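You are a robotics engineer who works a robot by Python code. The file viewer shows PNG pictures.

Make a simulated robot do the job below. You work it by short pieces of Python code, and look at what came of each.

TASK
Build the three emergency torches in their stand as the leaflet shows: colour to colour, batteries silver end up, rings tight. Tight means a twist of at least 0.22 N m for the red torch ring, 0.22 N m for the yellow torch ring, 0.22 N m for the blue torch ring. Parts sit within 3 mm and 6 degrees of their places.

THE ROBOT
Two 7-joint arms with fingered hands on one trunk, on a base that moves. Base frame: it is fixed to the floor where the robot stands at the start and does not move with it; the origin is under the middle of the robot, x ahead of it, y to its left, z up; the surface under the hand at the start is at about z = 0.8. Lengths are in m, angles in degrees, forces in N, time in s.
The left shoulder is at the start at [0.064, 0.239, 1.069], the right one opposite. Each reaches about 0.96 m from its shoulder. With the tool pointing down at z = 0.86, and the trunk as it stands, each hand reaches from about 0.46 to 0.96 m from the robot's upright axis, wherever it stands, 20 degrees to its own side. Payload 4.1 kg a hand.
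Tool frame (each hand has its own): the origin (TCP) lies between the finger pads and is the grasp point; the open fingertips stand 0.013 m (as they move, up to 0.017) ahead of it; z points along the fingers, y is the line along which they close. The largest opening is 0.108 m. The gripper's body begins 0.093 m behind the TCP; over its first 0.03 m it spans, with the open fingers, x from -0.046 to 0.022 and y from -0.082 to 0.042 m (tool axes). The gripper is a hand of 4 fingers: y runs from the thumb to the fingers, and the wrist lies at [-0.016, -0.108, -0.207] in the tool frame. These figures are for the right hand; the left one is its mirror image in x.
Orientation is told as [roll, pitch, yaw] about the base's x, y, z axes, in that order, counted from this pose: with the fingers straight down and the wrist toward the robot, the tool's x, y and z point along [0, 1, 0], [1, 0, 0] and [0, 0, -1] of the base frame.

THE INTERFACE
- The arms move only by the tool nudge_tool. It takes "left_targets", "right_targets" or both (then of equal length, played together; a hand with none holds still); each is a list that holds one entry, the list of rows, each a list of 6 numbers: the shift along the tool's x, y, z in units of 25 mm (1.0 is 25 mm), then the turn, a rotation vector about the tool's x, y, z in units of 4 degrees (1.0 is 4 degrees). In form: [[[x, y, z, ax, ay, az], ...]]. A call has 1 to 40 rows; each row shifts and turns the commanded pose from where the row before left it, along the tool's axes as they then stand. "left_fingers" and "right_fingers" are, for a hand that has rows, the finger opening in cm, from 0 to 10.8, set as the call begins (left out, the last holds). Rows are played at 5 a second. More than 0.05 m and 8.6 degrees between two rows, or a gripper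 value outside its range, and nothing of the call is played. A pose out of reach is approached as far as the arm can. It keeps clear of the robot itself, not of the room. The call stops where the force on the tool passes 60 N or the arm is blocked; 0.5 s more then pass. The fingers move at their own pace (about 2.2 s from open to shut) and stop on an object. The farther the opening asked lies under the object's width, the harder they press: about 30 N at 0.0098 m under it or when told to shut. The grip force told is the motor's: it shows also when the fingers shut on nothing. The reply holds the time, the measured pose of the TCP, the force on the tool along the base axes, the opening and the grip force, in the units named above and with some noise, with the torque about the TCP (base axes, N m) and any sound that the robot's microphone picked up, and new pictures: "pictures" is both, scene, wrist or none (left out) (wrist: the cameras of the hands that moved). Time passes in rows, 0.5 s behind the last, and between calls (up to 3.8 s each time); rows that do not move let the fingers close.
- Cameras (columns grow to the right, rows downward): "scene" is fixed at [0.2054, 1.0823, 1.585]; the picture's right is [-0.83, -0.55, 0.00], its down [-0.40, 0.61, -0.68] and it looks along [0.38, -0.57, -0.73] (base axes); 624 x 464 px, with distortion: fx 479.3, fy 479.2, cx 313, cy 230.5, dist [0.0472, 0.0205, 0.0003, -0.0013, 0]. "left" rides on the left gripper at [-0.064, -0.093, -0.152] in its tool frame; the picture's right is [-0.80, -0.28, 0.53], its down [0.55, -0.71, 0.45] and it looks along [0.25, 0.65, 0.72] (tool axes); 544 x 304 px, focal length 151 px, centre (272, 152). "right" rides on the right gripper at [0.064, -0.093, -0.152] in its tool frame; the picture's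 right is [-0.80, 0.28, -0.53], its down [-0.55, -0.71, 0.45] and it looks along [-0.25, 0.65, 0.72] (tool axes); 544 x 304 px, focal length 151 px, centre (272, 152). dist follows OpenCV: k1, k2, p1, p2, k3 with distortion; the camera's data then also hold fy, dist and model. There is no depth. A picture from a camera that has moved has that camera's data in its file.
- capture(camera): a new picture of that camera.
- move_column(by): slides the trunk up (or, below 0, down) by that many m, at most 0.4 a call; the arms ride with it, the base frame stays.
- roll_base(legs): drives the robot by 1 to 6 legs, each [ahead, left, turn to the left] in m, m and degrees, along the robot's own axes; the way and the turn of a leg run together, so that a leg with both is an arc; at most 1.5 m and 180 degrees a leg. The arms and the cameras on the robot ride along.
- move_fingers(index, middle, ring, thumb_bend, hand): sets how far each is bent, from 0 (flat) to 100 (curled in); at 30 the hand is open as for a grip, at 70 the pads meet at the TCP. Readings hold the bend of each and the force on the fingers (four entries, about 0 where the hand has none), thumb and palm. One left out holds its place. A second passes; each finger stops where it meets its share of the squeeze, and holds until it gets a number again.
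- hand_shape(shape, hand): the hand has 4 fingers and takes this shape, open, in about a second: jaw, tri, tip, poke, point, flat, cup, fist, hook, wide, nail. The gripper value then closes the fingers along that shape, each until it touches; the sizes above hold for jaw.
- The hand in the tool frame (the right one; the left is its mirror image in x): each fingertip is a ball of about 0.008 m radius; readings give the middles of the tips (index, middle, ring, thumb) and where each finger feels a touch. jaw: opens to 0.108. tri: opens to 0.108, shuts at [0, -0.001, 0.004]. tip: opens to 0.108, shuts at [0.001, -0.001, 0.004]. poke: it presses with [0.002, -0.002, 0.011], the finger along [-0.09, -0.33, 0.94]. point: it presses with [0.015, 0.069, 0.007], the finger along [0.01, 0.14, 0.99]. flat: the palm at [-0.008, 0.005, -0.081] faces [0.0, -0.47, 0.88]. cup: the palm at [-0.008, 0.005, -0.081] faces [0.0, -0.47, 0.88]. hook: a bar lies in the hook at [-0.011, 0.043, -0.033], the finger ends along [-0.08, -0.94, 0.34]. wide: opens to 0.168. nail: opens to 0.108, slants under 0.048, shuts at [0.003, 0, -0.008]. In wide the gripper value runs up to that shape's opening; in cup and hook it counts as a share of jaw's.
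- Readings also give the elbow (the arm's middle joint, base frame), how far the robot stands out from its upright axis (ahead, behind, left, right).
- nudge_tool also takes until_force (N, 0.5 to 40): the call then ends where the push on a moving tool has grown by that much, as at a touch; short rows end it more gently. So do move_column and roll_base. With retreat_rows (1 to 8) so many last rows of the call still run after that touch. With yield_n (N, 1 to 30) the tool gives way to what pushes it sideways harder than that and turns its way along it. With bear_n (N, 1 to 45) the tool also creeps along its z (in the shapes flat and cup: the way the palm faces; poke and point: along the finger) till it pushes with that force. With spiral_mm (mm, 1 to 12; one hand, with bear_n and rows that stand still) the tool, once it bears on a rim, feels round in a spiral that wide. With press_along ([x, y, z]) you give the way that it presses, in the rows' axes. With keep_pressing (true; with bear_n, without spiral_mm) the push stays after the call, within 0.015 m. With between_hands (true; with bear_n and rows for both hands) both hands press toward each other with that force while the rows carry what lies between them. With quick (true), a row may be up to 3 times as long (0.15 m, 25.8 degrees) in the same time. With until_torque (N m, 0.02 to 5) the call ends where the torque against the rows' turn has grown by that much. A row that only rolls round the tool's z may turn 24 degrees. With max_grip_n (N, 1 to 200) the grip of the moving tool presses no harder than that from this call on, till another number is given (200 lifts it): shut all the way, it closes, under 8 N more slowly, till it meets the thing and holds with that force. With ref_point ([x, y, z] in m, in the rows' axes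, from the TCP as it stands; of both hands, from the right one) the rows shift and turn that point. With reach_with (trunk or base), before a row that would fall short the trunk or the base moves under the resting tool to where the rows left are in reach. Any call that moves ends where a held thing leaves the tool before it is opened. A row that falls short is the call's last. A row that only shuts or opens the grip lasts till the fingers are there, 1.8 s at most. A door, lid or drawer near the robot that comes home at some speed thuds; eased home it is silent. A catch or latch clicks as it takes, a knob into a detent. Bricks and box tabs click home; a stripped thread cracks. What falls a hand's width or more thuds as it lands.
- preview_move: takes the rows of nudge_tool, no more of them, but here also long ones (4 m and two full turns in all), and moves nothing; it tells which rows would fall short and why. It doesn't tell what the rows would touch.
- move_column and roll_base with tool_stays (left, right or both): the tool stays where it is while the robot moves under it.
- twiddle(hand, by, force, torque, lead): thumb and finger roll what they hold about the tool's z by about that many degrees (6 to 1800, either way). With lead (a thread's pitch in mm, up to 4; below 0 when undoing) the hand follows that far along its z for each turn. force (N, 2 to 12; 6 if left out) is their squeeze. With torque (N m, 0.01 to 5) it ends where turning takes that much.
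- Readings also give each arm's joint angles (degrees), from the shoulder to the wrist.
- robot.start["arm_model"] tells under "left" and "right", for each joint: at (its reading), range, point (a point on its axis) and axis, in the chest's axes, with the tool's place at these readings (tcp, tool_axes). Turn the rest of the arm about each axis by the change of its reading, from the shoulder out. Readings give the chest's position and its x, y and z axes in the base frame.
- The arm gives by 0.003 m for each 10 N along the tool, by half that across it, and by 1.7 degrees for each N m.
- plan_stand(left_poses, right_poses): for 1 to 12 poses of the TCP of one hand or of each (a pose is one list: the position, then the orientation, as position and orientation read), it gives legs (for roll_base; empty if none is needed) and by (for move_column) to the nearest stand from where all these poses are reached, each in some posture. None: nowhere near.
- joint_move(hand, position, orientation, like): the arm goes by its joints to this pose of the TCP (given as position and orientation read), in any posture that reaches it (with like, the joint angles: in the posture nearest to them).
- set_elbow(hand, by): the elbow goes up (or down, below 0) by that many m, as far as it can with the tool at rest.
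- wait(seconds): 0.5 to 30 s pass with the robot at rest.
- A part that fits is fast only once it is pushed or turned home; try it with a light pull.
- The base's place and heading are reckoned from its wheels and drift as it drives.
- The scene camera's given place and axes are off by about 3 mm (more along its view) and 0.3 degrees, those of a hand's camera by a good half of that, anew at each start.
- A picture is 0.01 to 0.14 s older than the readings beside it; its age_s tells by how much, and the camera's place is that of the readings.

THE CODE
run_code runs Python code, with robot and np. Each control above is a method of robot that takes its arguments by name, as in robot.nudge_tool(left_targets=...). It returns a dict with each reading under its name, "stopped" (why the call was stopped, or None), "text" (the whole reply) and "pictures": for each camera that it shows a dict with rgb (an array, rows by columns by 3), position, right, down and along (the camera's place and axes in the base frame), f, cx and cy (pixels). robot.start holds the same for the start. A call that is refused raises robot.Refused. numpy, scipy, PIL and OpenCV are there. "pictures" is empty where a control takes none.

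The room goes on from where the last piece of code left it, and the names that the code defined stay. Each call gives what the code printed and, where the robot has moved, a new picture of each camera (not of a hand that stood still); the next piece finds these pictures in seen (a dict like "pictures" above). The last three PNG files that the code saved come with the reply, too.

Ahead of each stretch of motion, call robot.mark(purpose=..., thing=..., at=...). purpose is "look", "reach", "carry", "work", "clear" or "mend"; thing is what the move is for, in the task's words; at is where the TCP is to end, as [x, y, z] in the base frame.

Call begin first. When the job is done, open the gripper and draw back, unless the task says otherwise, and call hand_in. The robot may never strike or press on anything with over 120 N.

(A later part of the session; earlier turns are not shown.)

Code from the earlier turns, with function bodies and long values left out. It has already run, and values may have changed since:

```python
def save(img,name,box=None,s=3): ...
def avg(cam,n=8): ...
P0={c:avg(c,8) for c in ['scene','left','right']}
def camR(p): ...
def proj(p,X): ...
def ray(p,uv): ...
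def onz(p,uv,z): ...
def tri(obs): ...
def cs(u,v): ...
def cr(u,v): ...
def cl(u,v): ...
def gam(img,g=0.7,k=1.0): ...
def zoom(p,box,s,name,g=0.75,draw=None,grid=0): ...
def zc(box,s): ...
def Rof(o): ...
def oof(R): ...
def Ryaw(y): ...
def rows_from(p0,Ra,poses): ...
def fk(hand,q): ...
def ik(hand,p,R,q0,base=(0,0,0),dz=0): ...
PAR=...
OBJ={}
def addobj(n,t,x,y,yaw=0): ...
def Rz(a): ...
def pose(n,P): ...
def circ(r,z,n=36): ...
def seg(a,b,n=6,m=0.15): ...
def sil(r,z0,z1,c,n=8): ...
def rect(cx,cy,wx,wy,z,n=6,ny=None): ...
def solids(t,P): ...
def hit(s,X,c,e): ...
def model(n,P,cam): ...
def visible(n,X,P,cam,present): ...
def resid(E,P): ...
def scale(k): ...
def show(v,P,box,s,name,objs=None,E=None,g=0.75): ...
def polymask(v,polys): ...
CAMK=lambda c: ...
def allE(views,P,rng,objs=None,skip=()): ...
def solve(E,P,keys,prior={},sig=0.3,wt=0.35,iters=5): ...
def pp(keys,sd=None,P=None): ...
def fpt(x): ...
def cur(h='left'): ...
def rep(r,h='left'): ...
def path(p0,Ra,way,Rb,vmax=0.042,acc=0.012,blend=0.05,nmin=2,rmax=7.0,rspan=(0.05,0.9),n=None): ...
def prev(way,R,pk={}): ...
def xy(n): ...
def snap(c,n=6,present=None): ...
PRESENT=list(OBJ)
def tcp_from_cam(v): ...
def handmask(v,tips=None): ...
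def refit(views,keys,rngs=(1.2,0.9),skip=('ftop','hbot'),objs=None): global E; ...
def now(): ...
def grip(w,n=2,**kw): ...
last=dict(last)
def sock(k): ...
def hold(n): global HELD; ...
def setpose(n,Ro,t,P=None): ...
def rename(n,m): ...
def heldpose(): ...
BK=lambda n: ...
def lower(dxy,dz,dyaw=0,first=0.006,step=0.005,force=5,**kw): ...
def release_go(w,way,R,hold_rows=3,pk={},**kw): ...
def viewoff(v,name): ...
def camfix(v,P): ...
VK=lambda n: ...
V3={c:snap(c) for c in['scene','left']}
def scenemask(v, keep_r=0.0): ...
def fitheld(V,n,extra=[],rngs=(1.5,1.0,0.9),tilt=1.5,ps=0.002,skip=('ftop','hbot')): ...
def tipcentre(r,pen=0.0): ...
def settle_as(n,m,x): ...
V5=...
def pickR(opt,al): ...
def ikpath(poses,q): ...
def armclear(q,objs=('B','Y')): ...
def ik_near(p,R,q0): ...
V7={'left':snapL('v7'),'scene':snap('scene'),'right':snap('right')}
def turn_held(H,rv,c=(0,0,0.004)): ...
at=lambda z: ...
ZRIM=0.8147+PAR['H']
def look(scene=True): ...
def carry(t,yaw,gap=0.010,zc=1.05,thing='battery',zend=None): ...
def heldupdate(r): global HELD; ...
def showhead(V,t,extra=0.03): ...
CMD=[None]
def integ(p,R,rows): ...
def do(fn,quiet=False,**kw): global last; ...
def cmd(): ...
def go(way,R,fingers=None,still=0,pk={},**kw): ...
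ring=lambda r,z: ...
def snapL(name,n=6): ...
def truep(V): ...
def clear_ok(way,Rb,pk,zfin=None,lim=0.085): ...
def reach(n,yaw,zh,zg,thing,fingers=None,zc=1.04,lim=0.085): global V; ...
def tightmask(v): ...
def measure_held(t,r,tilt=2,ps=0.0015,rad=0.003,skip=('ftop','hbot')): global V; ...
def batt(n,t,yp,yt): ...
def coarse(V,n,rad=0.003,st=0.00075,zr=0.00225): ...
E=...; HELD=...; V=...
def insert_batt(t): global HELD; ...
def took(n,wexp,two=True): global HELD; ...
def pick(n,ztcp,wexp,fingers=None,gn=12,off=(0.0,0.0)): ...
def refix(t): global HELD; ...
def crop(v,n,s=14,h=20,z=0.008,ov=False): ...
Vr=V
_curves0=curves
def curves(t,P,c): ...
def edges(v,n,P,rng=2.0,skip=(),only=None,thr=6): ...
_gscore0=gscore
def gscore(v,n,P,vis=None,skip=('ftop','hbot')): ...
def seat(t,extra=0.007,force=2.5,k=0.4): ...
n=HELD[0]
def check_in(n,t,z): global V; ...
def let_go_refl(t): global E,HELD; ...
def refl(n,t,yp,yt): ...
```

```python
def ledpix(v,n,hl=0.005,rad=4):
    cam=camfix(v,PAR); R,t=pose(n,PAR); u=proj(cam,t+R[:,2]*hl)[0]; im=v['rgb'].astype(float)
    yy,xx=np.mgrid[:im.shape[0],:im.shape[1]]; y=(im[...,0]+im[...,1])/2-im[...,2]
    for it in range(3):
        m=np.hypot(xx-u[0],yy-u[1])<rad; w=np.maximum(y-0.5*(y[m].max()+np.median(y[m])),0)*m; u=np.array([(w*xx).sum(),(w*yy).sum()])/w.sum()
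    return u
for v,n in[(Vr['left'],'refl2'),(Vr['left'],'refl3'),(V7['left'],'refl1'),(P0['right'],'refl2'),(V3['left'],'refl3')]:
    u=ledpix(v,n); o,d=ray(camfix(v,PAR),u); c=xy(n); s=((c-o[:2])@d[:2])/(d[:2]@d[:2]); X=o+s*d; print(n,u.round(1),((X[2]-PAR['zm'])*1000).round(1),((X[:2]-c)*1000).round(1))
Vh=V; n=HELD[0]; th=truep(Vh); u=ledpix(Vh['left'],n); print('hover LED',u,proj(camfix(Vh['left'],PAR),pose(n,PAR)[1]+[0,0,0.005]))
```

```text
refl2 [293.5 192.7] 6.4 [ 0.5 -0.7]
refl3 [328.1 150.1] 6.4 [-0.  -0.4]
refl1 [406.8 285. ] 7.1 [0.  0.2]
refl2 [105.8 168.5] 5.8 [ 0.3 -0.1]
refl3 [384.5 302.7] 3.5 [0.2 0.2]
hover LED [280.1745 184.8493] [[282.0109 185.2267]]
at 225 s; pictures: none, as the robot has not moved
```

```python
def curves(t,P,c):
    if t!='refl': return _curves0(t,P,c)
    o=[('ridge',circ(P['rq'],P['hr'],48)),('bot',circ(P['rr'],0)),('led',(np.array([[0,0,0.0064]]),np.array([[1.,0,0]])))]
    return np.concatenate([[k]*len(s[0]) for k,s in o]),np.concatenate([s[0] for k,s in o]),np.concatenate([s[1] for k,s in o])
_edges1=edges
def edges(v,n,P,rng=2.0,skip=(),only=None,thr=6):
    e=_edges1(v,n,P,rng,tuple(skip)+('led',),only,thr)
    if e is not None and n in v.get('led',{}):
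        k=6; e['idx']=np.r_[e['idx'],[84]*2*k]; e['m']=np.r_[e['m'],[v['led'][n]]*2*k]; e['nn']=np.r_[e['nn'],[[1,0],[0,1]]*k]; e['w']=np.r_[e['w'],[1]*2*k]; e['tags']=np.r_[e['tags'],['led']*2*k]
    return e
_gs1=gscore
def gscore(v,n,P,vis=None,skip=('ftop','hbot')):
    if OBJ[n]!='refl': return _gscore0(v,n,P,vis,skip)
    if vis is None: vis=(_gscore0(v,n,P,None,('bot','led'))[1],_gscore0(v,n,P,None,('ridge','led'))[1])
    s=_gs1(v,n,P,vis[0])[0]+0.7*_gscore0(v,n,P,vis[1])[0]
    if n in v.get('led',{}):
        R,t=pose(n,P); s-=25*np.sum((proj(camfix(v,P),t+R[:,2]*0.0064)[0]-v['led'][n])**2)
    return s,vis
def measure_held(t,r,tilt=2,ps=0.0015,rad=0.003,skip=('ftop','hbot'),fit_t=True):
    global V
    if r: heldupdate(r)
    else: heldpose()
    V=look(); n=HELD[0]; name=V['left']['name']
    refit(list(V.values()),VK(name),(1.5,1.0),objs=[m for m in PRESENT if m!=n])
    for k in 'xyz': PAR[n+'.'+k]+=truep(V)['xyz'.index(k)]-cur()[0]['xyz'.index(k)]
    if OBJ[n]=='refl': V['left']['led']={n:ledpix(V['left'],n,0.0064)}
    tightmask(V['left']); coarse(V,n,rad)
    fitheld(V,n,extra=[t+'.x',t+'.y'] if fit_t else [],rngs=(1.0,0.9),tilt=tilt,ps=ps,skip=skip); showhead(V,t)
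    print('offset',((xy(n)-xy(t))*1000).round(2),'above rim',round((PAR[n+'.z']-ZRIM)*1000,2))
Vh['left']['led']={n:ledpix(Vh['left'],n,0.0064)}; coarse(Vh,n); fitheld(Vh,n,rngs=(1,0.9),tilt=1.5); o1=np.array([PAR[n+'.'+k] for k in 'xyz'])-np.r_[xy('Y'),ZRIM]; th=truep(Vh); print('hover',o1*1000)
measure_held('Y',0.0175,tilt=1.5); print('from hover',(o1+truep(V)-th)*1000)
```

```text
coarse [(200, [-0.8, 1.5, 1.5]), (198, [-0.8, 1.5, 2.3]), (196, [-0.8, 0.7, 2.3])] at 0: 154
pred refl1h.x=444.52, refl1h.y=690.67, refl1h.z=949.31, refl1h.ax=0.23, refl1h.ay=0.34
rms 0.23 n 1317
refl1h.x=444.81±0.45, refl1h.y=690.45±0.35, refl1h.z=949.56±0.50, refl1h.ax=0.61±1.12, refl1h.ay=0.33±1.27, v31.x=-0.76±0.20, v31.y=0.47±0.22, v31.z=0.11±0.25, v31.rx=0.02±0.04, v31.ry=-0.00±0.04, v31.rz=-0.03±0.02
hover [0.6564 2.9185 5.8215]
tip centre [-0.0004 -0.0002  0.023 ]
rms 0.232 n 1253
coarse [(101, [0.7, -0.0, -0.7]), (98, [1.5, -0.0, -1.5]), (98, [1.5, -0.0, -0.7])] at 0: 78
pred refl1h.x=443.46, refl1h.y=688.99, refl1h.z=943.81, refl1h.ax=-0.05, refl1h.ay=0.19
rms 0.231 n 1276
refl1h.x=443.74±0.47, refl1h.y=689.03±0.44, refl1h.z=943.76±0.56, refl1h.ax=0.51±1.16, refl1h.ay=0.22±1.33, v32.x=0.23±0.20, v32.y=0.11±0.23, v32.z=0.67±0.25, v32.rx=-0.04±0.04, v32.ry=-0.06±0.04, v32.rz=0.02±0.02, Y.x=444.18±0.24, Y.y=687.63±0.24
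offset [-0.44  1.4 ] above rim 0.01
from hover [-0.4915  1.7938 -0.2126]
at 225 s; pictures: a.png, b.png
```

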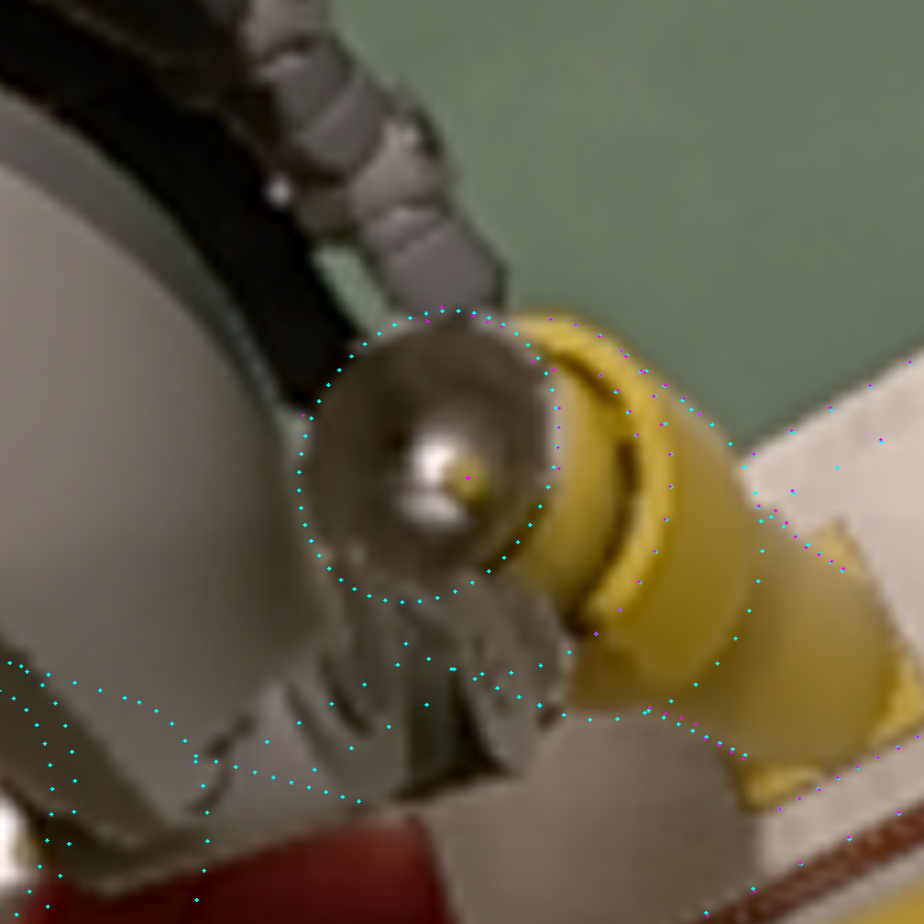

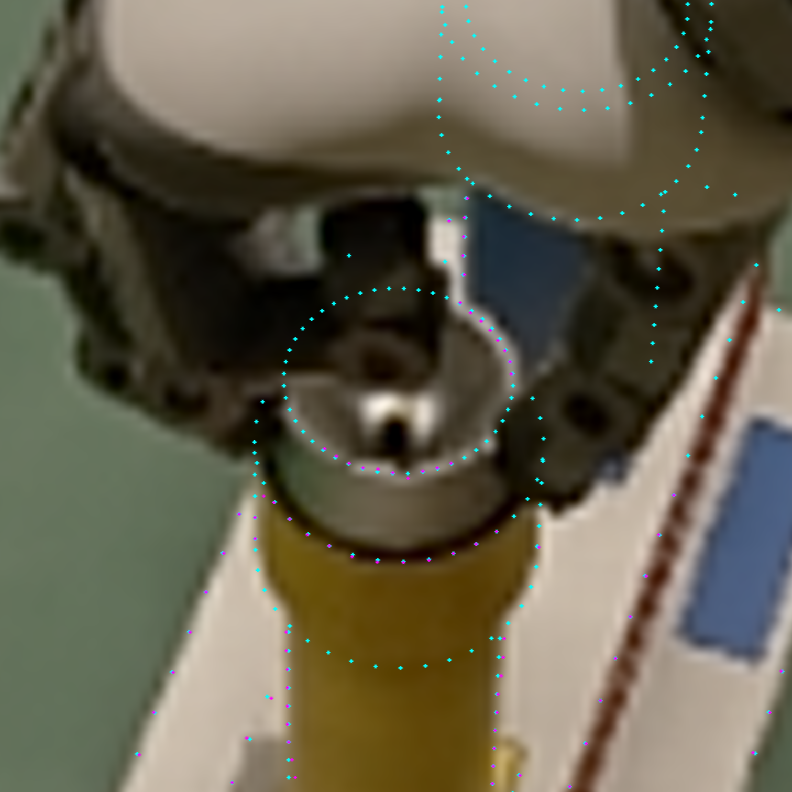

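```python
def reseat(d,depth=0.0075,force=2.5):
    p,R=cur(); ps=[(p+np.r_[np.array(d)*f,z],R) for f,z in[(0.5,0.0012),(1,0.0012),(1,0.0005)]+[(1,z) for z in np.linspace(-0.0015,-depth,4)]]
    r=do('nudge_tool',left_targets=[rows_from(p,R,ps)],until_force=force); dep=p[2]-cur()[0][2]; print('moved',((cur()[0]-p)*1000).round(1)); return dep
dep=reseat([0.00045,-0.0016])
if dep>0.004: let_go_refl('Y')
```

```text
t 226.9 stop: stopped in row 7 (left hand): the force on the tool changed by as much as was asked; the commanded pose now lies on the row's line, as far along as the tool got | p [0.4439, 0.6876, 0.955] o [0.2, -0.1, 14.2] F [0.3, -0.4, 2.4] T [0.02, -0.06, 0.01] w 0.0275 g 9.7 ff [6.8, 5.6, 0.0, 0.0, 10.4, 0.0]
    {'left_touch': [[-0.008, 0.0168, 0.0039], [0.0083, 0.0163, 0.0064], None, [0.0004, -0.0189, 0.0028]], "left joints allow a turn about the tool's z of": [120.0, 0.0]}
moved [ 1.  -2.  -4.6]
t 228.6 stop: None | p [0.4421, 0.6883, 0.9539] o [0.2, 0.0, 14.2] F [0.9, -0.3, -0.2] T [0.01, 0.01, 0.02] w 0.0515 g 0.1 ff [0.0, 0.1, 0.0, 0.1, 0.1, 0.0]
    {'left_mean force': [0.17, -0.27, 1.14], "left joints allow a turn about the tool's z of": [120.0, 0.0]}
    err mm [-1.8  0.7 -1.1] deg [-0.   0.1 -0. ]
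rms 0.276 n 1331
at 229 s; pictures: scene, left, a.png, b.png
```

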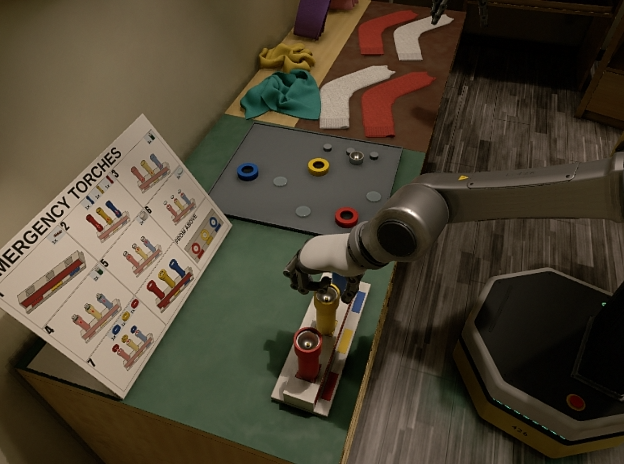

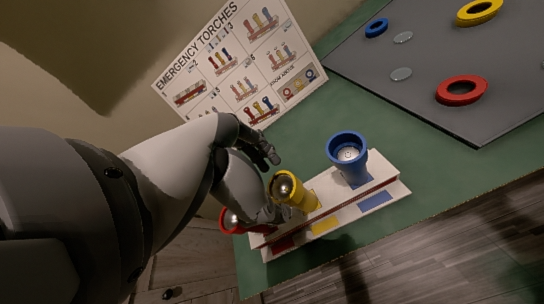

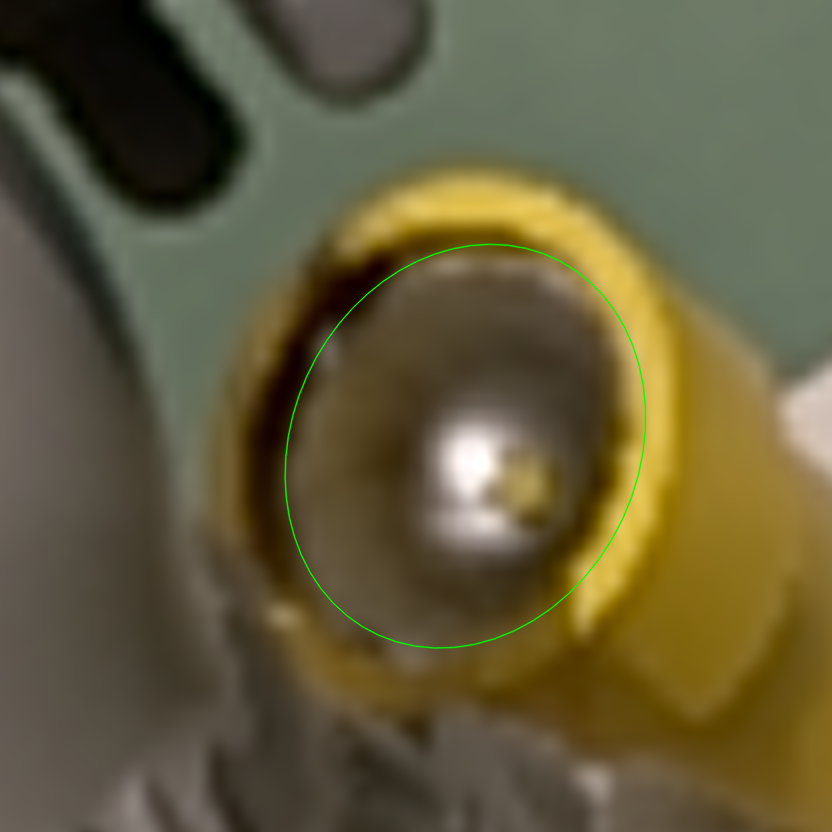

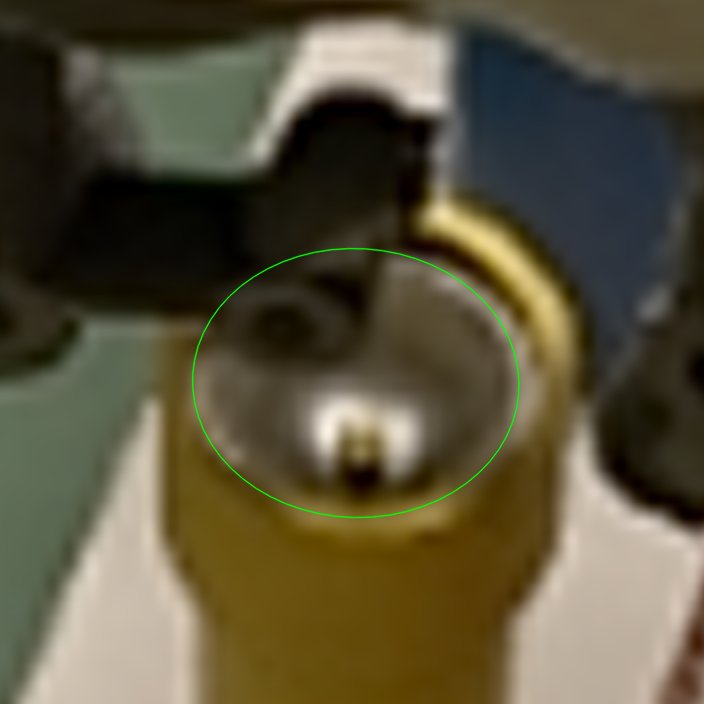

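```python
a_=camfix(V5['scene'],PAR); b_=camfix(Vr['left'],PAR)
DISC=[]
for us,ul in[((215+676/6-.5,110+218/6-.5),(306,116.5)),((215+813/6-.5,110+241/6-.5),(331,130)),((215+954/6-.5,110+266/6-.5),(366.5,151.5))]:
    X,e=tri([(a_,us),(b_,ul)]); DISC.append(X); print(X,e,(X[:2]-xy('refl3'))*1000)
for yaw in(-10,0,10,20,30):
    R=Ryaw(yaw); T=np.array([[-0.0095,0.033,0],[0.0095,0.033,0],[0.003,-0.034,0],[-0.0095,0.021,0],[0.002,-0.024,0]])@R.T
    print(yaw,[round(1000*min(np.linalg.norm(xy('refl3')+t[:2]-D[:2]) for t in T),1) for D in DISC])
zoom(b_,(295,105,385,175),11,'a.png');
```

```text
[0.7379 0.2156 0.819 ] [[0.2, 0.5], [-0.3, -0.7]] [86.5993 -0.9232]
[0.6806 0.1957 0.8188] [[0.1, 0.2], [-0.2, -0.4]] [ 29.3331 -20.8201]
[0.6212 0.1776 0.819 ] [[0.2, 0.1], [-0.3, -0.4]] [-30.07   -38.8976]
-10 [np.float64(52.6), np.float64(5.9), np.float64(45.5)]
0 [np.float64(54.3), np.float64(11.9), np.float64(41.3)]
10 [np.float64(52.5), np.float64(16.7), np.float64(36.2)]
20 [np.float64(52.4), np.float64(20.1), np.float64(30.2)]
30 [np.float64(54.1), np.float64(24.0), np.float64(24.5)]
at 229 s; pictures: a.png
```

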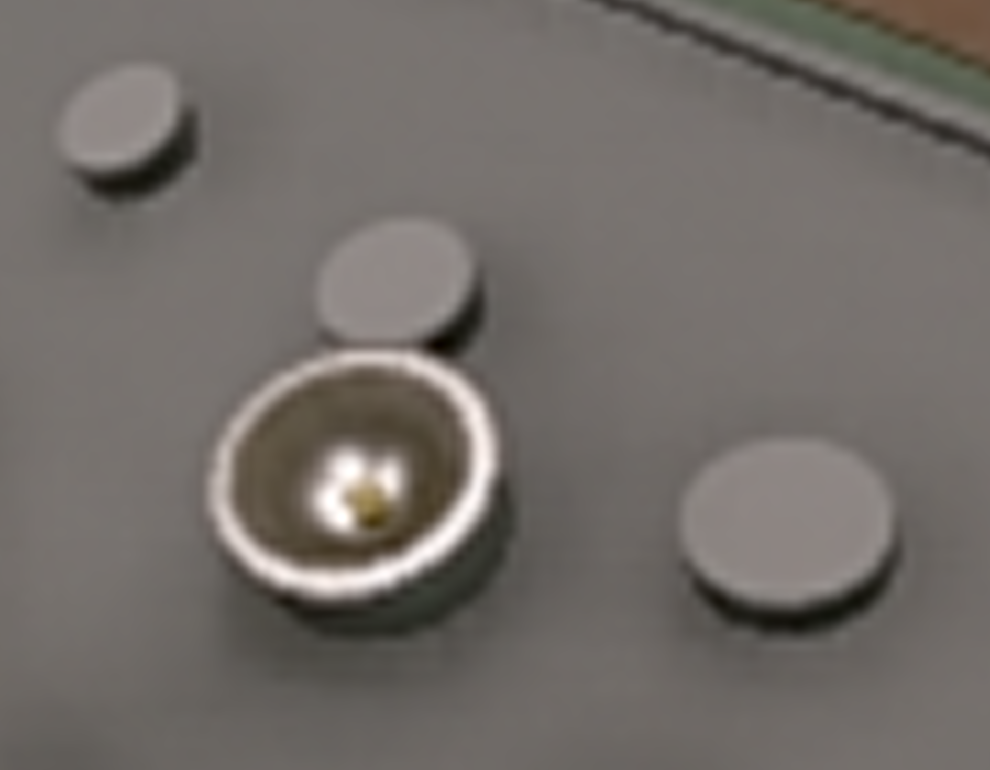

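```python
def refl(n,t,yp,yt):
    if not reach(n,yp,0.868,0.828,'reflector',fingers=5.0,zc=1.02): return 'reach'
    if not pick(n,0.8286,0.035,gn=10): return 'pick'
    if not carry(t,yt,gap=0.006,zc=1.02,thing='reflector',zend=0.955): return 'carry'
    measure_held(t,0.0175,tilt=1.5); n=HELD[0]
    if np.linalg.norm(xy(n)-xy(t))>0.004: return 'far'
    dep=seat(t,extra=0.007)
    if dep<0.004: return 'on rim'
    let_go_refl(t); return 'ok'
print(refl('refl3','B',22,14))
```

```text
rows 25 arm clearance 0.134 q [ 58.  54. -60. 119.  39. -95.  92.]
every row is in reach
t 235.4 stop: None | p [0.6484, 0.2147, 0.8688] o [-0.2, 0.3, 21.7] F [-0.2, 0.4, -0.3] T [0.0, 0.0, 0.01] w 0.0504 g 0.0 ff [0.0, 0.1, 0.1, 0.0, 0.0, 0.0]
    {"left joints allow a turn about the tool's z of": [250.0, -80.0]}
    err mm [-2.9 -1.8  0.8] deg [-0.3  0.2 -0.3]
[ 68.8  59.8 -68.4 122.2  48.  -92.1  97.9] [0.375 0.488 1.034] [0.147, 0.205, 0.279]
rms 0.267 n 973
refl3 shift [-0.  0.] edge pts 55 true-cmd [-2.4 -1.   1.5]
t 236.8 stop: None | p [0.6503, 0.2157, 0.8275] o [-0.2, 0.2, 21.9] F [-0.3, -0.2, 0.1] T [0.0, 0.02, -0.02] w 0.0504 g 0.1 ff [0.0, 0.0, 0.0, 0.0, 0.0, 0.1]
    {"left joints allow a turn about the tool's z of": [250.0, -80.0]}
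    err mm [-1.  -0.8 -1.1] deg [-0.3  0.1 -0.1]
t 238.5 stop: None | p [0.6503, 0.2159, 0.8277] o [-0.2, 0.3, 21.8] F [0.4, 0.3, 0.3] T [0.02, -0.01, -0.04] w 0.0267 g 6.9 ff [4.8, 2.2, 0.0, 0.0, 7.2, 0.0]
    {'left_mean force': [0.16, -0.05, -0.07], 'left_touch': [[-0.0086, 0.0147, 0.0052], [0.0059, 0.0146, 0.0038], None, [-0.0004, -0.0177, 0.003]], "left joints allow a turn about the tool's z of": [250.0, -80.0]}
    err mm [-0.7 -0.4 -0.6] deg [-0.2  0.2 -0.2]
tips [[-0.0099, 0.0213, 0.0046], [0.009, 0.0196, 0.0038], [0.0275, -0.0076, -0.065], [0.0013, -0.0238, 0.0028]] centre [-0.0024 -0.0008  0.0233]
every row is in reach
t 244.6 stop: None | p [0.4669, 0.603, 0.9668] o [0.0, 0.1, 14.1] F [-0.6, -0.4, -0.2] T [-0.02, 0.01, 0.0] w 0.0274 g 6.9 ff [5.3, 3.1, 0.0, 0.0, 7.2, 0.1]
    {'left_mean force': [0.16, -0.16, -0.29], 'left_touch': [[-0.0078, 0.0157, 0.0054], [0.006, 0.0149, 0.0036], None, [-0.0005, -0.0177, 0.0033]], "left joints allow a turn about the tool's z of": [200.0, -130.0]}
    err mm [ 0.7  0.1 -0.2] deg [-0.   0.1  0.1]
tip centre [-0.001  -0.001   0.0229]
rms 0.293 n 1348
coarse [(221, [0.7, -0.0, -1.5]), (220, [0.7, -0.0, -0.7]), (214, [-0.0, -0.0, -0.7])] at 0: 210
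pred refl3h.x=466.68, refl3h.y=601.83, refl3h.z=947.82, refl3h.ax=0.24, refl3h.ay=-0.15
rms 0.275 n 1405
refl3h.x=466.73±0.40, refl3h.y=601.95±0.36, refl3h.z=948.43±0.43, refl3h.ax=0.37±1.03, refl3h.ay=-0.18±1.28, v35.x=-0.59±0.23, v35.y=0.31±0.34, v35.z=0.06±0.21, v35.rx=0.00±0.05, v35.ry=-0.00±0.04, v35.rz=-0.01±0.03, B.x=466.02±0.25, B.y=600.41±0.26
offset [0.72 1.54] above rim 4.68
t 246.5 stop: None | p [0.4662, 0.6013, 0.9554] o [0.0, 0.2, 13.8] F [0.1, -1.1, 0.0] T [-0.03, 0.04, 0.01] w 0.0266 g 6.8 ff [5.1, 2.8, 0.0, 0.1, 6.8, 0.1]
    {'left_touch': [[-0.0075, 0.0162, 0.0051], [0.0057, 0.0148, 0.0035], None, [0.0, -0.0179, 0.0027]], "left joints allow a turn about the tool's z of": [200.0, -130.0]}
    err mm [ 0.4 -0.1 -0.9] deg [-0.   0.2 -0.2]
asked [-0.6 -1.5] moved [ -0.7  -1.7 -11.4] depth mm 6.7
t 247.9 stop: None | p [0.4664, 0.6018, 0.9552] o [0.0, 0.2, 13.8] F [0.3, 0.4, -0.5] T [0.04, 0.0, -0.05] w 0.0516 g 0.0 ff [0.1, 0.0, 0.0, 0.0, 0.0, 0.0]
    {'left_mean force': [0.01, 0.16, -0.16], "left joints allow a turn about the tool's z of": [200.0, -130.0]}
    err mm [ 0.5  0.4 -0.8] deg [-0.   0.1 -0.2]
rms 0.297 n 1396
ok
at 248 s; pictures: scene, left, a.png, b.png
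```

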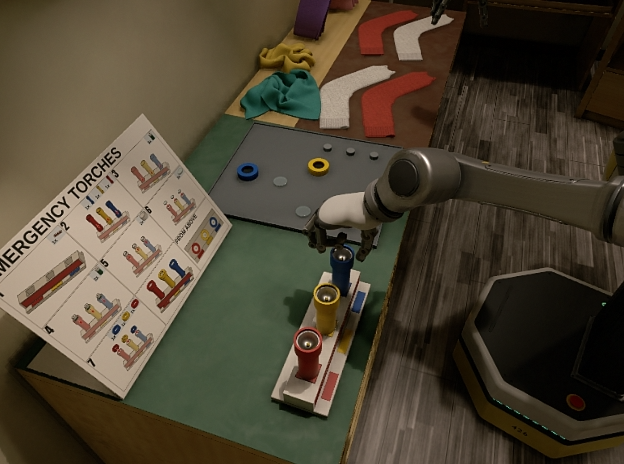

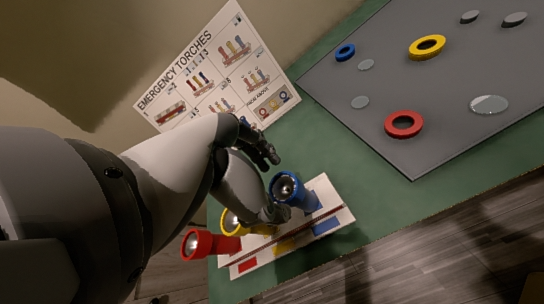

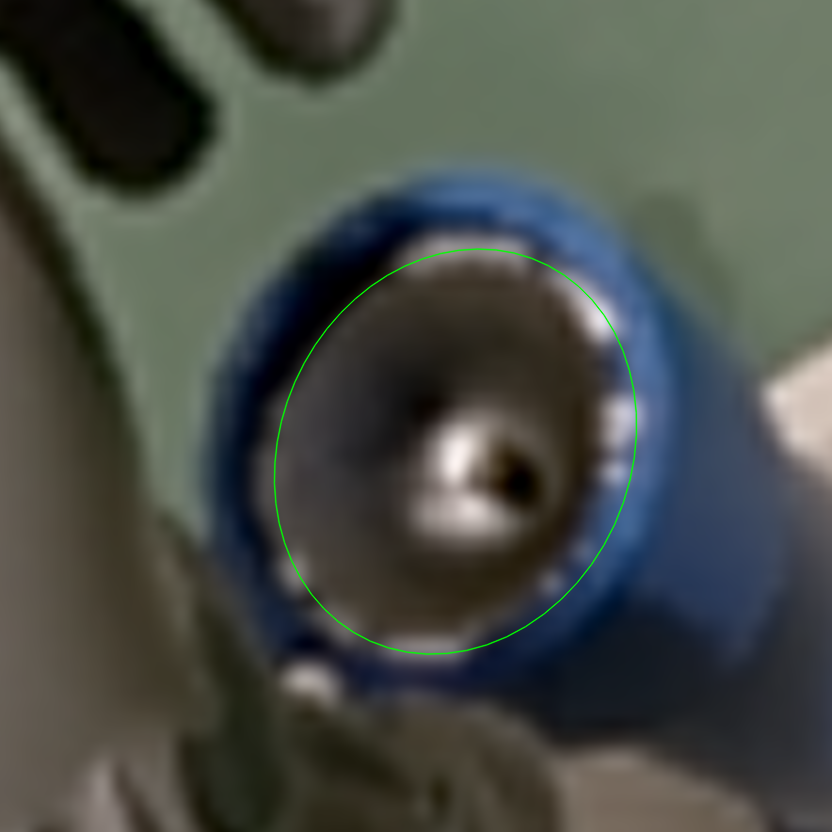

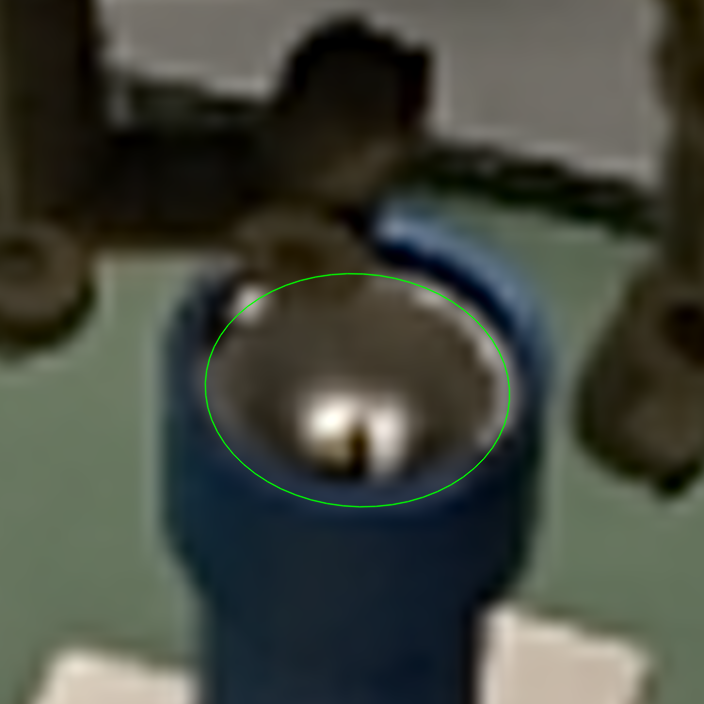

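```python
p,R=cmd(); Rb=Ryaw(5); tg=np.r_[xy('lens2'),0.885]; way=[[p[0],p[1],1.01],[tg[0],tg[1],1.01],tg]; pk=dict(vmax=0.035,acc=0.006,blend=0.07,rspan=(0.12,0.8))
Rb=Ryaw(18)
if clear_ok(way,Rb,pk,0.82) and prev(way+[np.r_[xy('lens2'),0.815]],Rb,pk):
    robot.mark(purpose='reach',thing='lens',at=[float(tg[0]),float(tg[1]),0.818])
    go(way,Rb,pk=pk); do('hand_shape',shape='nail',hand='left'); print(last['left_fingertips'])
    go([np.r_[xy('lens2'),0.842]],Rb,fingers=4.5,still=4,pk=dict(vmax=0.01,acc=0.005)); print(last['left_fingertips'],last['left_bend'],armclear(np.array(last['left_joint angles']),('B','Y','R')))
    V=look(); sd=refit(list(V.values()),VK(V['left']['name']),(1.5,1.0)); print(truep(V))
    show(V['left'],PAR,(240,150,330,240),11,'a.png');show(V['scene'],PAR,(265,165,345,235),12,'b.png');
```

```text
rows 16 arm clearance 0.135 q [ 56.  82. -68. 111.  49. -59.  75.]
every row is in reach
t 251.4 stop: None | p [0.6601, 0.4432, 0.8854] o [-0.2, -0.3, 18.0] F [0.2, -0.6, -0.2] T [0.01, 0.03, 0.03] w 0.0519 g 0.0 ff [0.0, 0.0, 0.0, 0.1, 0.1, 0.0]
    {"left joints allow a turn about the tool's z of": [210.0, -120.0]}
    err mm [ 0.4 -1.4  0.4] deg [-0.1 -0.3 -0. ]
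t 252.3 stop: None | p [0.6602, 0.4433, 0.8854] o [-0.2, -0.3, 18.0] F [-0.5, 0.2, 0.1] T [-0.02, -0.01, 0.03] w 0.1049 g 0.1 ff [0.0, 0.0, 0.1, 0.0, 0.0, 0.0]
[[0.0007, 0.0617, 0.003], [0.0099, -0.0037, -0.0493], [0.027, -0.0083, -0.0595], [0.0068, -0.0604, 0.002]]
t 254.5 stop: None | p [0.6609, 0.4438, 0.8437] o [-0.2, -0.3, 18.0] F [-0.6, 0.5, 0.2] T [0.03, 0.02, -0.02] w 0.0468 g 0.0 ff [0.1, 0.1, 0.1, 0.1, 0.1, 0.0]
    {'left_mean force': [0.0, 0.24, 0.17], "left joints allow a turn about the tool's z of": [210.0, -120.0]}
    err mm [ 1.2 -0.8  1.7] deg [-0.1 -0.3 -0. ]
[[0.0004, 0.0302, -0.0083], [0.0099, -0.0043, -0.051], [0.027, -0.0083, -0.0595], [0.0019, -0.0308, -0.0089]] [60.0, 93.0, 95.0, 30.0] (array([0.246, 0.586, 1.086]), [0.15, 0.201, 0.26])
rms 0.265 n 1001
[0.6606 0.4442 0.8447]
at 255 s; pictures: scene, left, a.png, b.png
```

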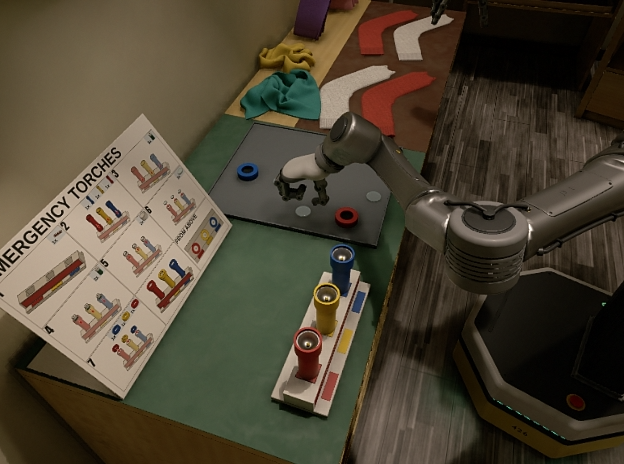

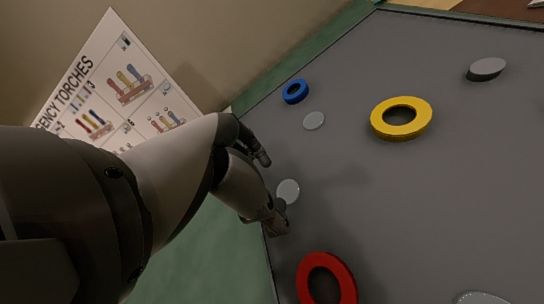

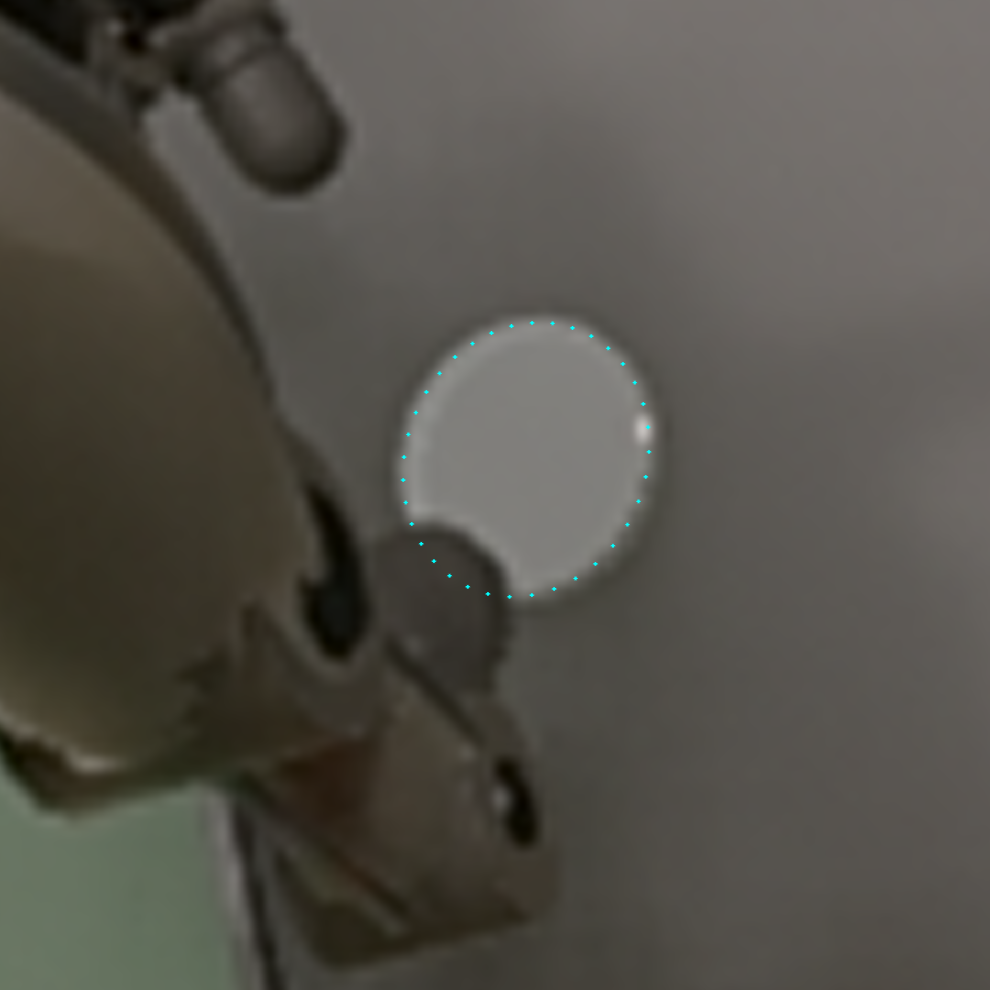

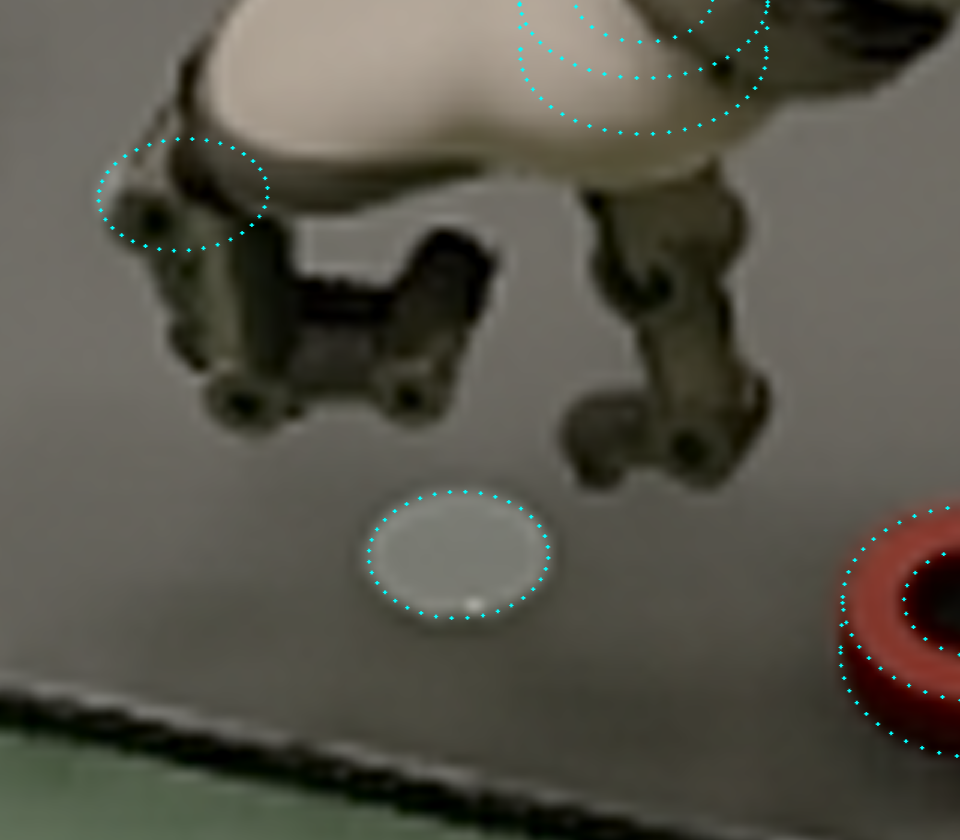

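```python
cl_=camfix(V['left'],PAR); cs_=camfix(V['scene'],PAR); p=truep(V); R=cur()[1]
def onplane(cam,uv,xt):
    o,d=ray(cam,uv); o=R.T@(o-p); d=R.T@d; return o+d*(xt-o[0])/d[0]
for nm,uv,xt in[('pin',(240+510/11-.5,150+800/11-.5),-0.007),('outer',(240+545/11-.5,150+905/11-.5),-0.007),('low',(240+520/11-.5,150+720/11-.5),-0.007)]: print('left',nm,onplane(cl_,uv,xt))
for nm,uv,xt in[('pin',(265+688/12-.5,165+448/12-.5),0.012),('low',(265+700/12-.5,165+490/12-.5),0.012),('outer',(265+745/12-.5,165+450/12-.5),0.012),('outer2',(265+770/12-.5,165+400/12-.5),0.005),('tip',(265+595/12-.5,165+488/12-.5),0.004)]: print('scene',nm,onplane(cs_,uv,xt))
for yaw in(18,5,-5): print(yaw,Ryaw(yaw).T@np.r_[xy('ringR')-xy('lens2'),0])
```

```text
left pin [-0.007  -0.0537 -0.0254]
left outer [-0.007  -0.0616 -0.0255]
left low [-0.007  -0.046  -0.0179]
scene pin [ 0.012  -0.0487 -0.0204]
scene low [ 0.012  -0.0511 -0.0104]
scene outer [ 0.012  -0.0593 -0.0227]
scene outer2 [ 0.005  -0.0621 -0.0294]
scene tip [ 0.004  -0.0289  0.0025]
18 [-0.0019 -0.1014  0.    ]
5 [-0.0247 -0.0983  0.    ]
-5 [-0.0414 -0.0925  0.    ]
at 255 s; pictures: none, as the robot has not moved
```

```python
def nail_down(n):
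    pt=truep(V); pc,R=cmd(); CMD[0]=(0.5*(pc+pt),R); R=Ryaw(round(oof(R)[2]))
    tg=np.r_[xy(n),0.817]-R@np.array([0.0005,0,0])
    go([np.r_[tg[:2],0.828],tg],R,pk=dict(vmax=0.008,acc=0.004,blend=0.005))
    if last['stopped']: return False
    do('nudge_tool',left_targets=[[[0.]*6]*6],bear_n=3); print(last['left_fingertips'])
    return True
nail_down('lens2')
```

```text
t 255.8 stop: None | p [0.6604, 0.4444, 0.8156] o [0.3, 0.0, 18.1] F [-0.1, -0.4, 0.6] T [-0.03, 0.01, 0.01] w 0.0469 g 0.2 ff [0.0, 0.0, 0.0, 0.1, 0.0, 0.1]
    {"left joints allow a turn about the tool's z of": [210.0, -120.0]}
    err mm [ 0.6  0.3 -1.4] deg [0.3 0.1 0.1]
t 257.3 stop: None | p [0.6598, 0.4453, 0.8094] o [0.4, 0.0, 17.9] F [0.1, 1.0, 1.5] T [-0.01, 0.01, -0.02] w 0.0468 g 0.1 ff [0.6, 0.0, 0.0, 0.0, 0.9, 0.0]
    {'left_mean force': [0.07, 0.19, 0.11], 'left_touch': [[-0.0046, 0.0285, 0.0009], None, None, [-0.0029, -0.0281, 0.0001]], "left joints allow a turn about the tool's z of": [210.0, -120.0]}
[[0.0004, 0.0302, -0.0083], [0.0099, -0.0043, -0.051], [0.027, -0.0083, -0.0595], [0.0019, -0.0308, -0.0089]]
at 257 s; pictures: scene, left
```

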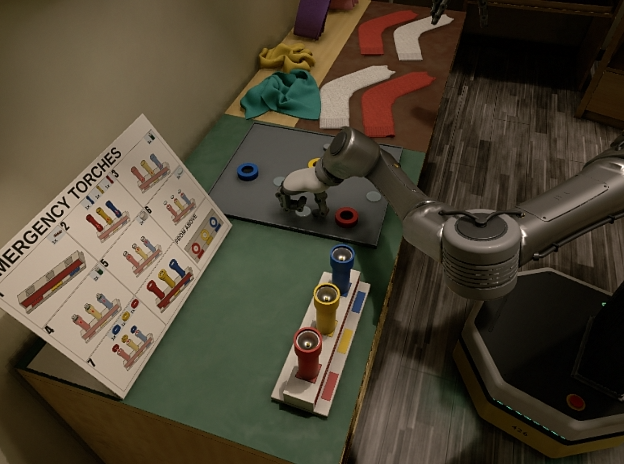

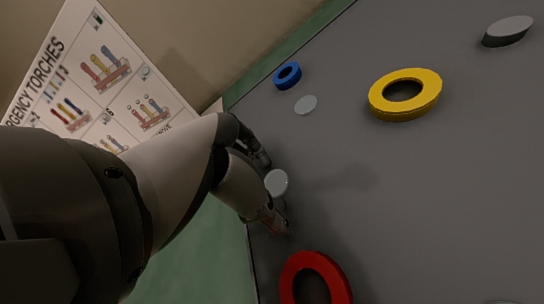

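```python
do('nudge_tool',left_targets=[[[0.]*6]*8],left_fingers=0,max_grip_n=5,bear_n=3); print(last['left_fingertips'])
Vg=look(); sd=refit(list(Vg.values()),VK(Vg['left']['name']),(2,1.2),objs=[m for m in PRESENT if m!='lens2']); print(truep(Vg))
show(Vg['left'],PAR,(240,145,320,235),11,'a.png');show(Vg['scene'],PAR,(270,180,340,235),13,'b.png');
```

```text
t 260.1 stop: None | p [0.6601, 0.4453, 0.8093] o [0.4, 0.0, 18.2] F [-0.1, 1.4, 3.4] T [0.01, -0.01, -0.01] w 0.0274 g 5.1 ff [5.1, 0.0, 0.0, 0.0, 4.6, 0.0]
    {'left_mean force': [0.11, 0.66, 2.97], 'left_touch': [[-0.0012, 0.0166, -0.0028], None, None, [0.0006, -0.0163, -0.0021]], "left joints allow a turn about the tool's z of": [210.0, -120.0]}
[[-0.0016, 0.0208, -0.0081], [0.0097, -0.0032, -0.0608], [0.0272, -0.0059, -0.0687], [0.0004, -0.0228, -0.0091]]
rms 0.298 n 926
[0.6596 0.445  0.8102]
at 260 s; pictures: scene, left, a.png, b.png
```

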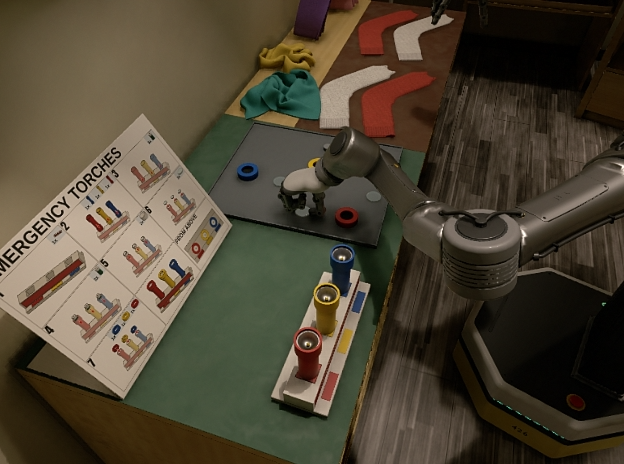

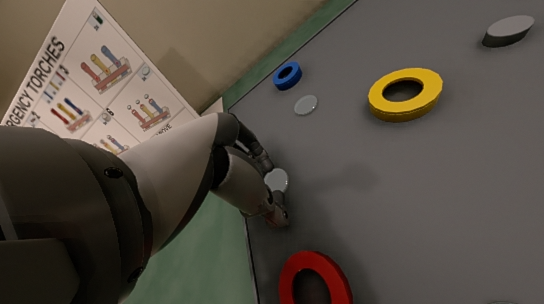

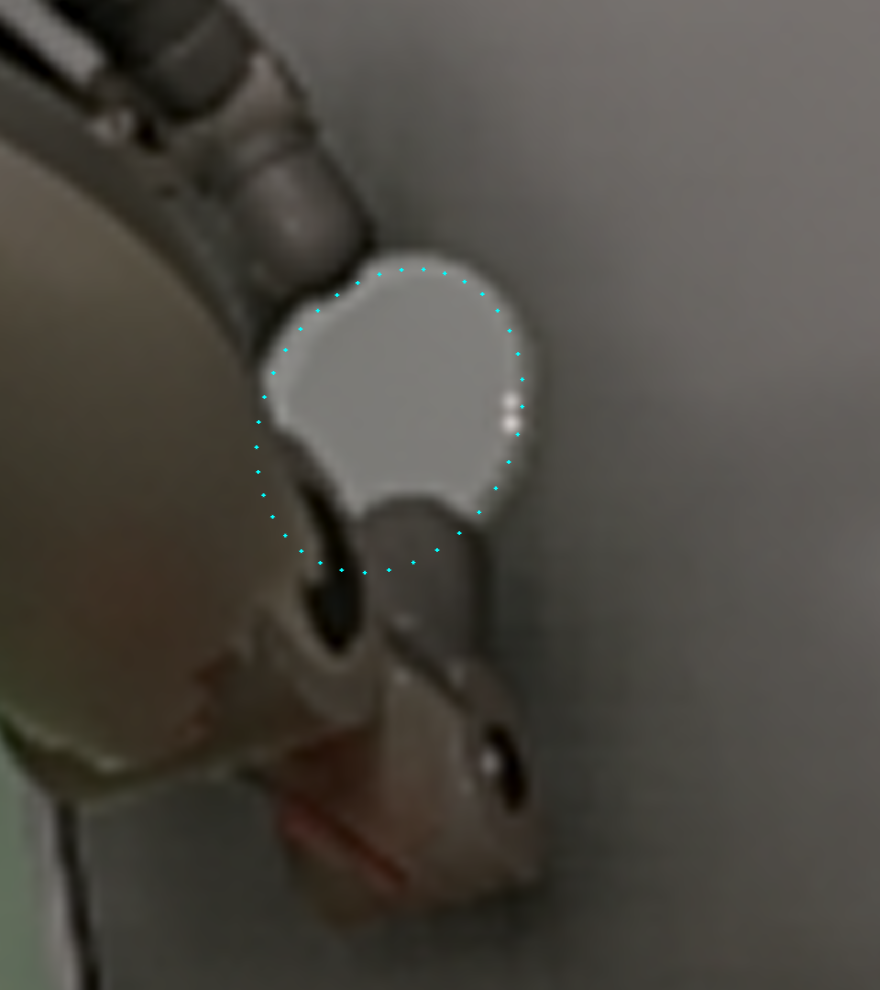

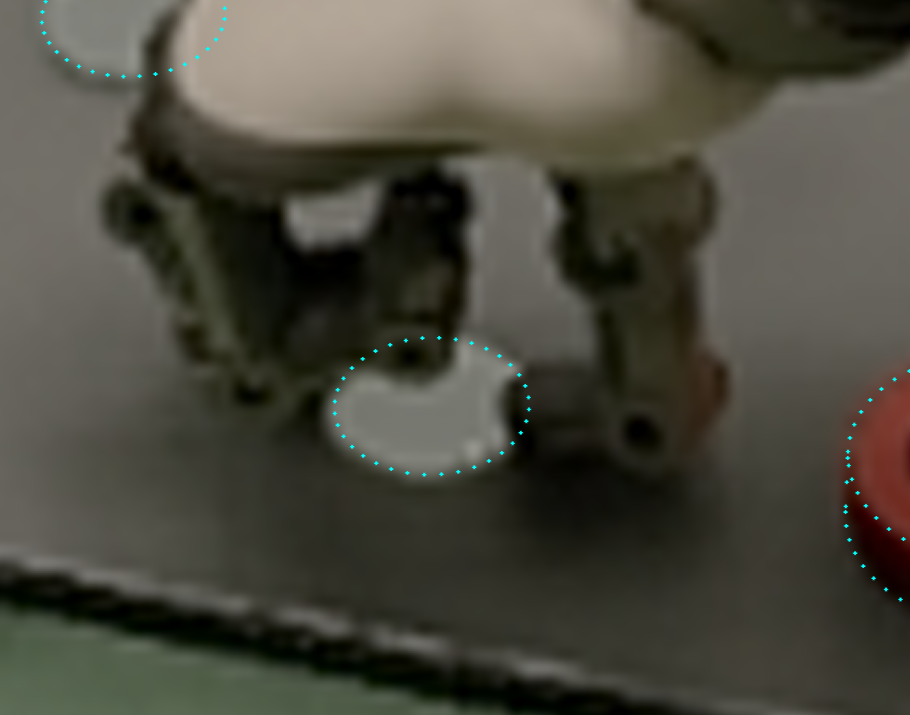

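```python
p,R=cur(); pgr=truep(Vg)
do('nudge_tool',left_targets=[rows_from(p,R,[(p+[0,0,z],R) for z in(0.004,0.01,0.018,0.026,0.034,0.042)])+[[0.]*6]]); print(last['left_fingertips'])
rename('lens2','lens2h'); HELD=('lens2h',R.T@np.eye(3),np.array([-0.0004,0.0,-0.001])); heldpose()
V=look(); sd=refit(list(V.values()),VK(V['left']['name']),(2,1.2),objs=[m for m in PRESENT if m!='lens2h']); print(truep(V))
show(V['left'],PAR,(240,145,320,235),11,'a.png');show(V['scene'],PAR,(270,165,340,230),13,'b.png');
```

```text
t 261.7 stop: None | p [0.6595, 0.4445, 0.8517] o [0.3, -0.2, 17.9] F [0.0, 0.0, 0.3] T [-0.02, 0.01, 0.0] w 0.027 g 4.6 ff [3.8, 0.1, 0.0, 0.0, 3.7, 0.0]
    {'left_touch': [[0.0011, 0.0179, -0.0001], None, None, [0.0021, -0.0167, -0.0006]], "left joints allow a turn about the tool's z of": [210.0, -120.0]}
    err mm [-0.6 -0.8  0.4] deg [-0.  -0.2 -0.3]
[[-0.0015, 0.0207, -0.0074], [0.0097, -0.0032, -0.0608], [0.0272, -0.0059, -0.0687], [0.0004, -0.0228, -0.0091]]
rms 0.271 n 972
[0.6592 0.4444 0.8526]
at 262 s; pictures: scene, left, a.png, b.png
```

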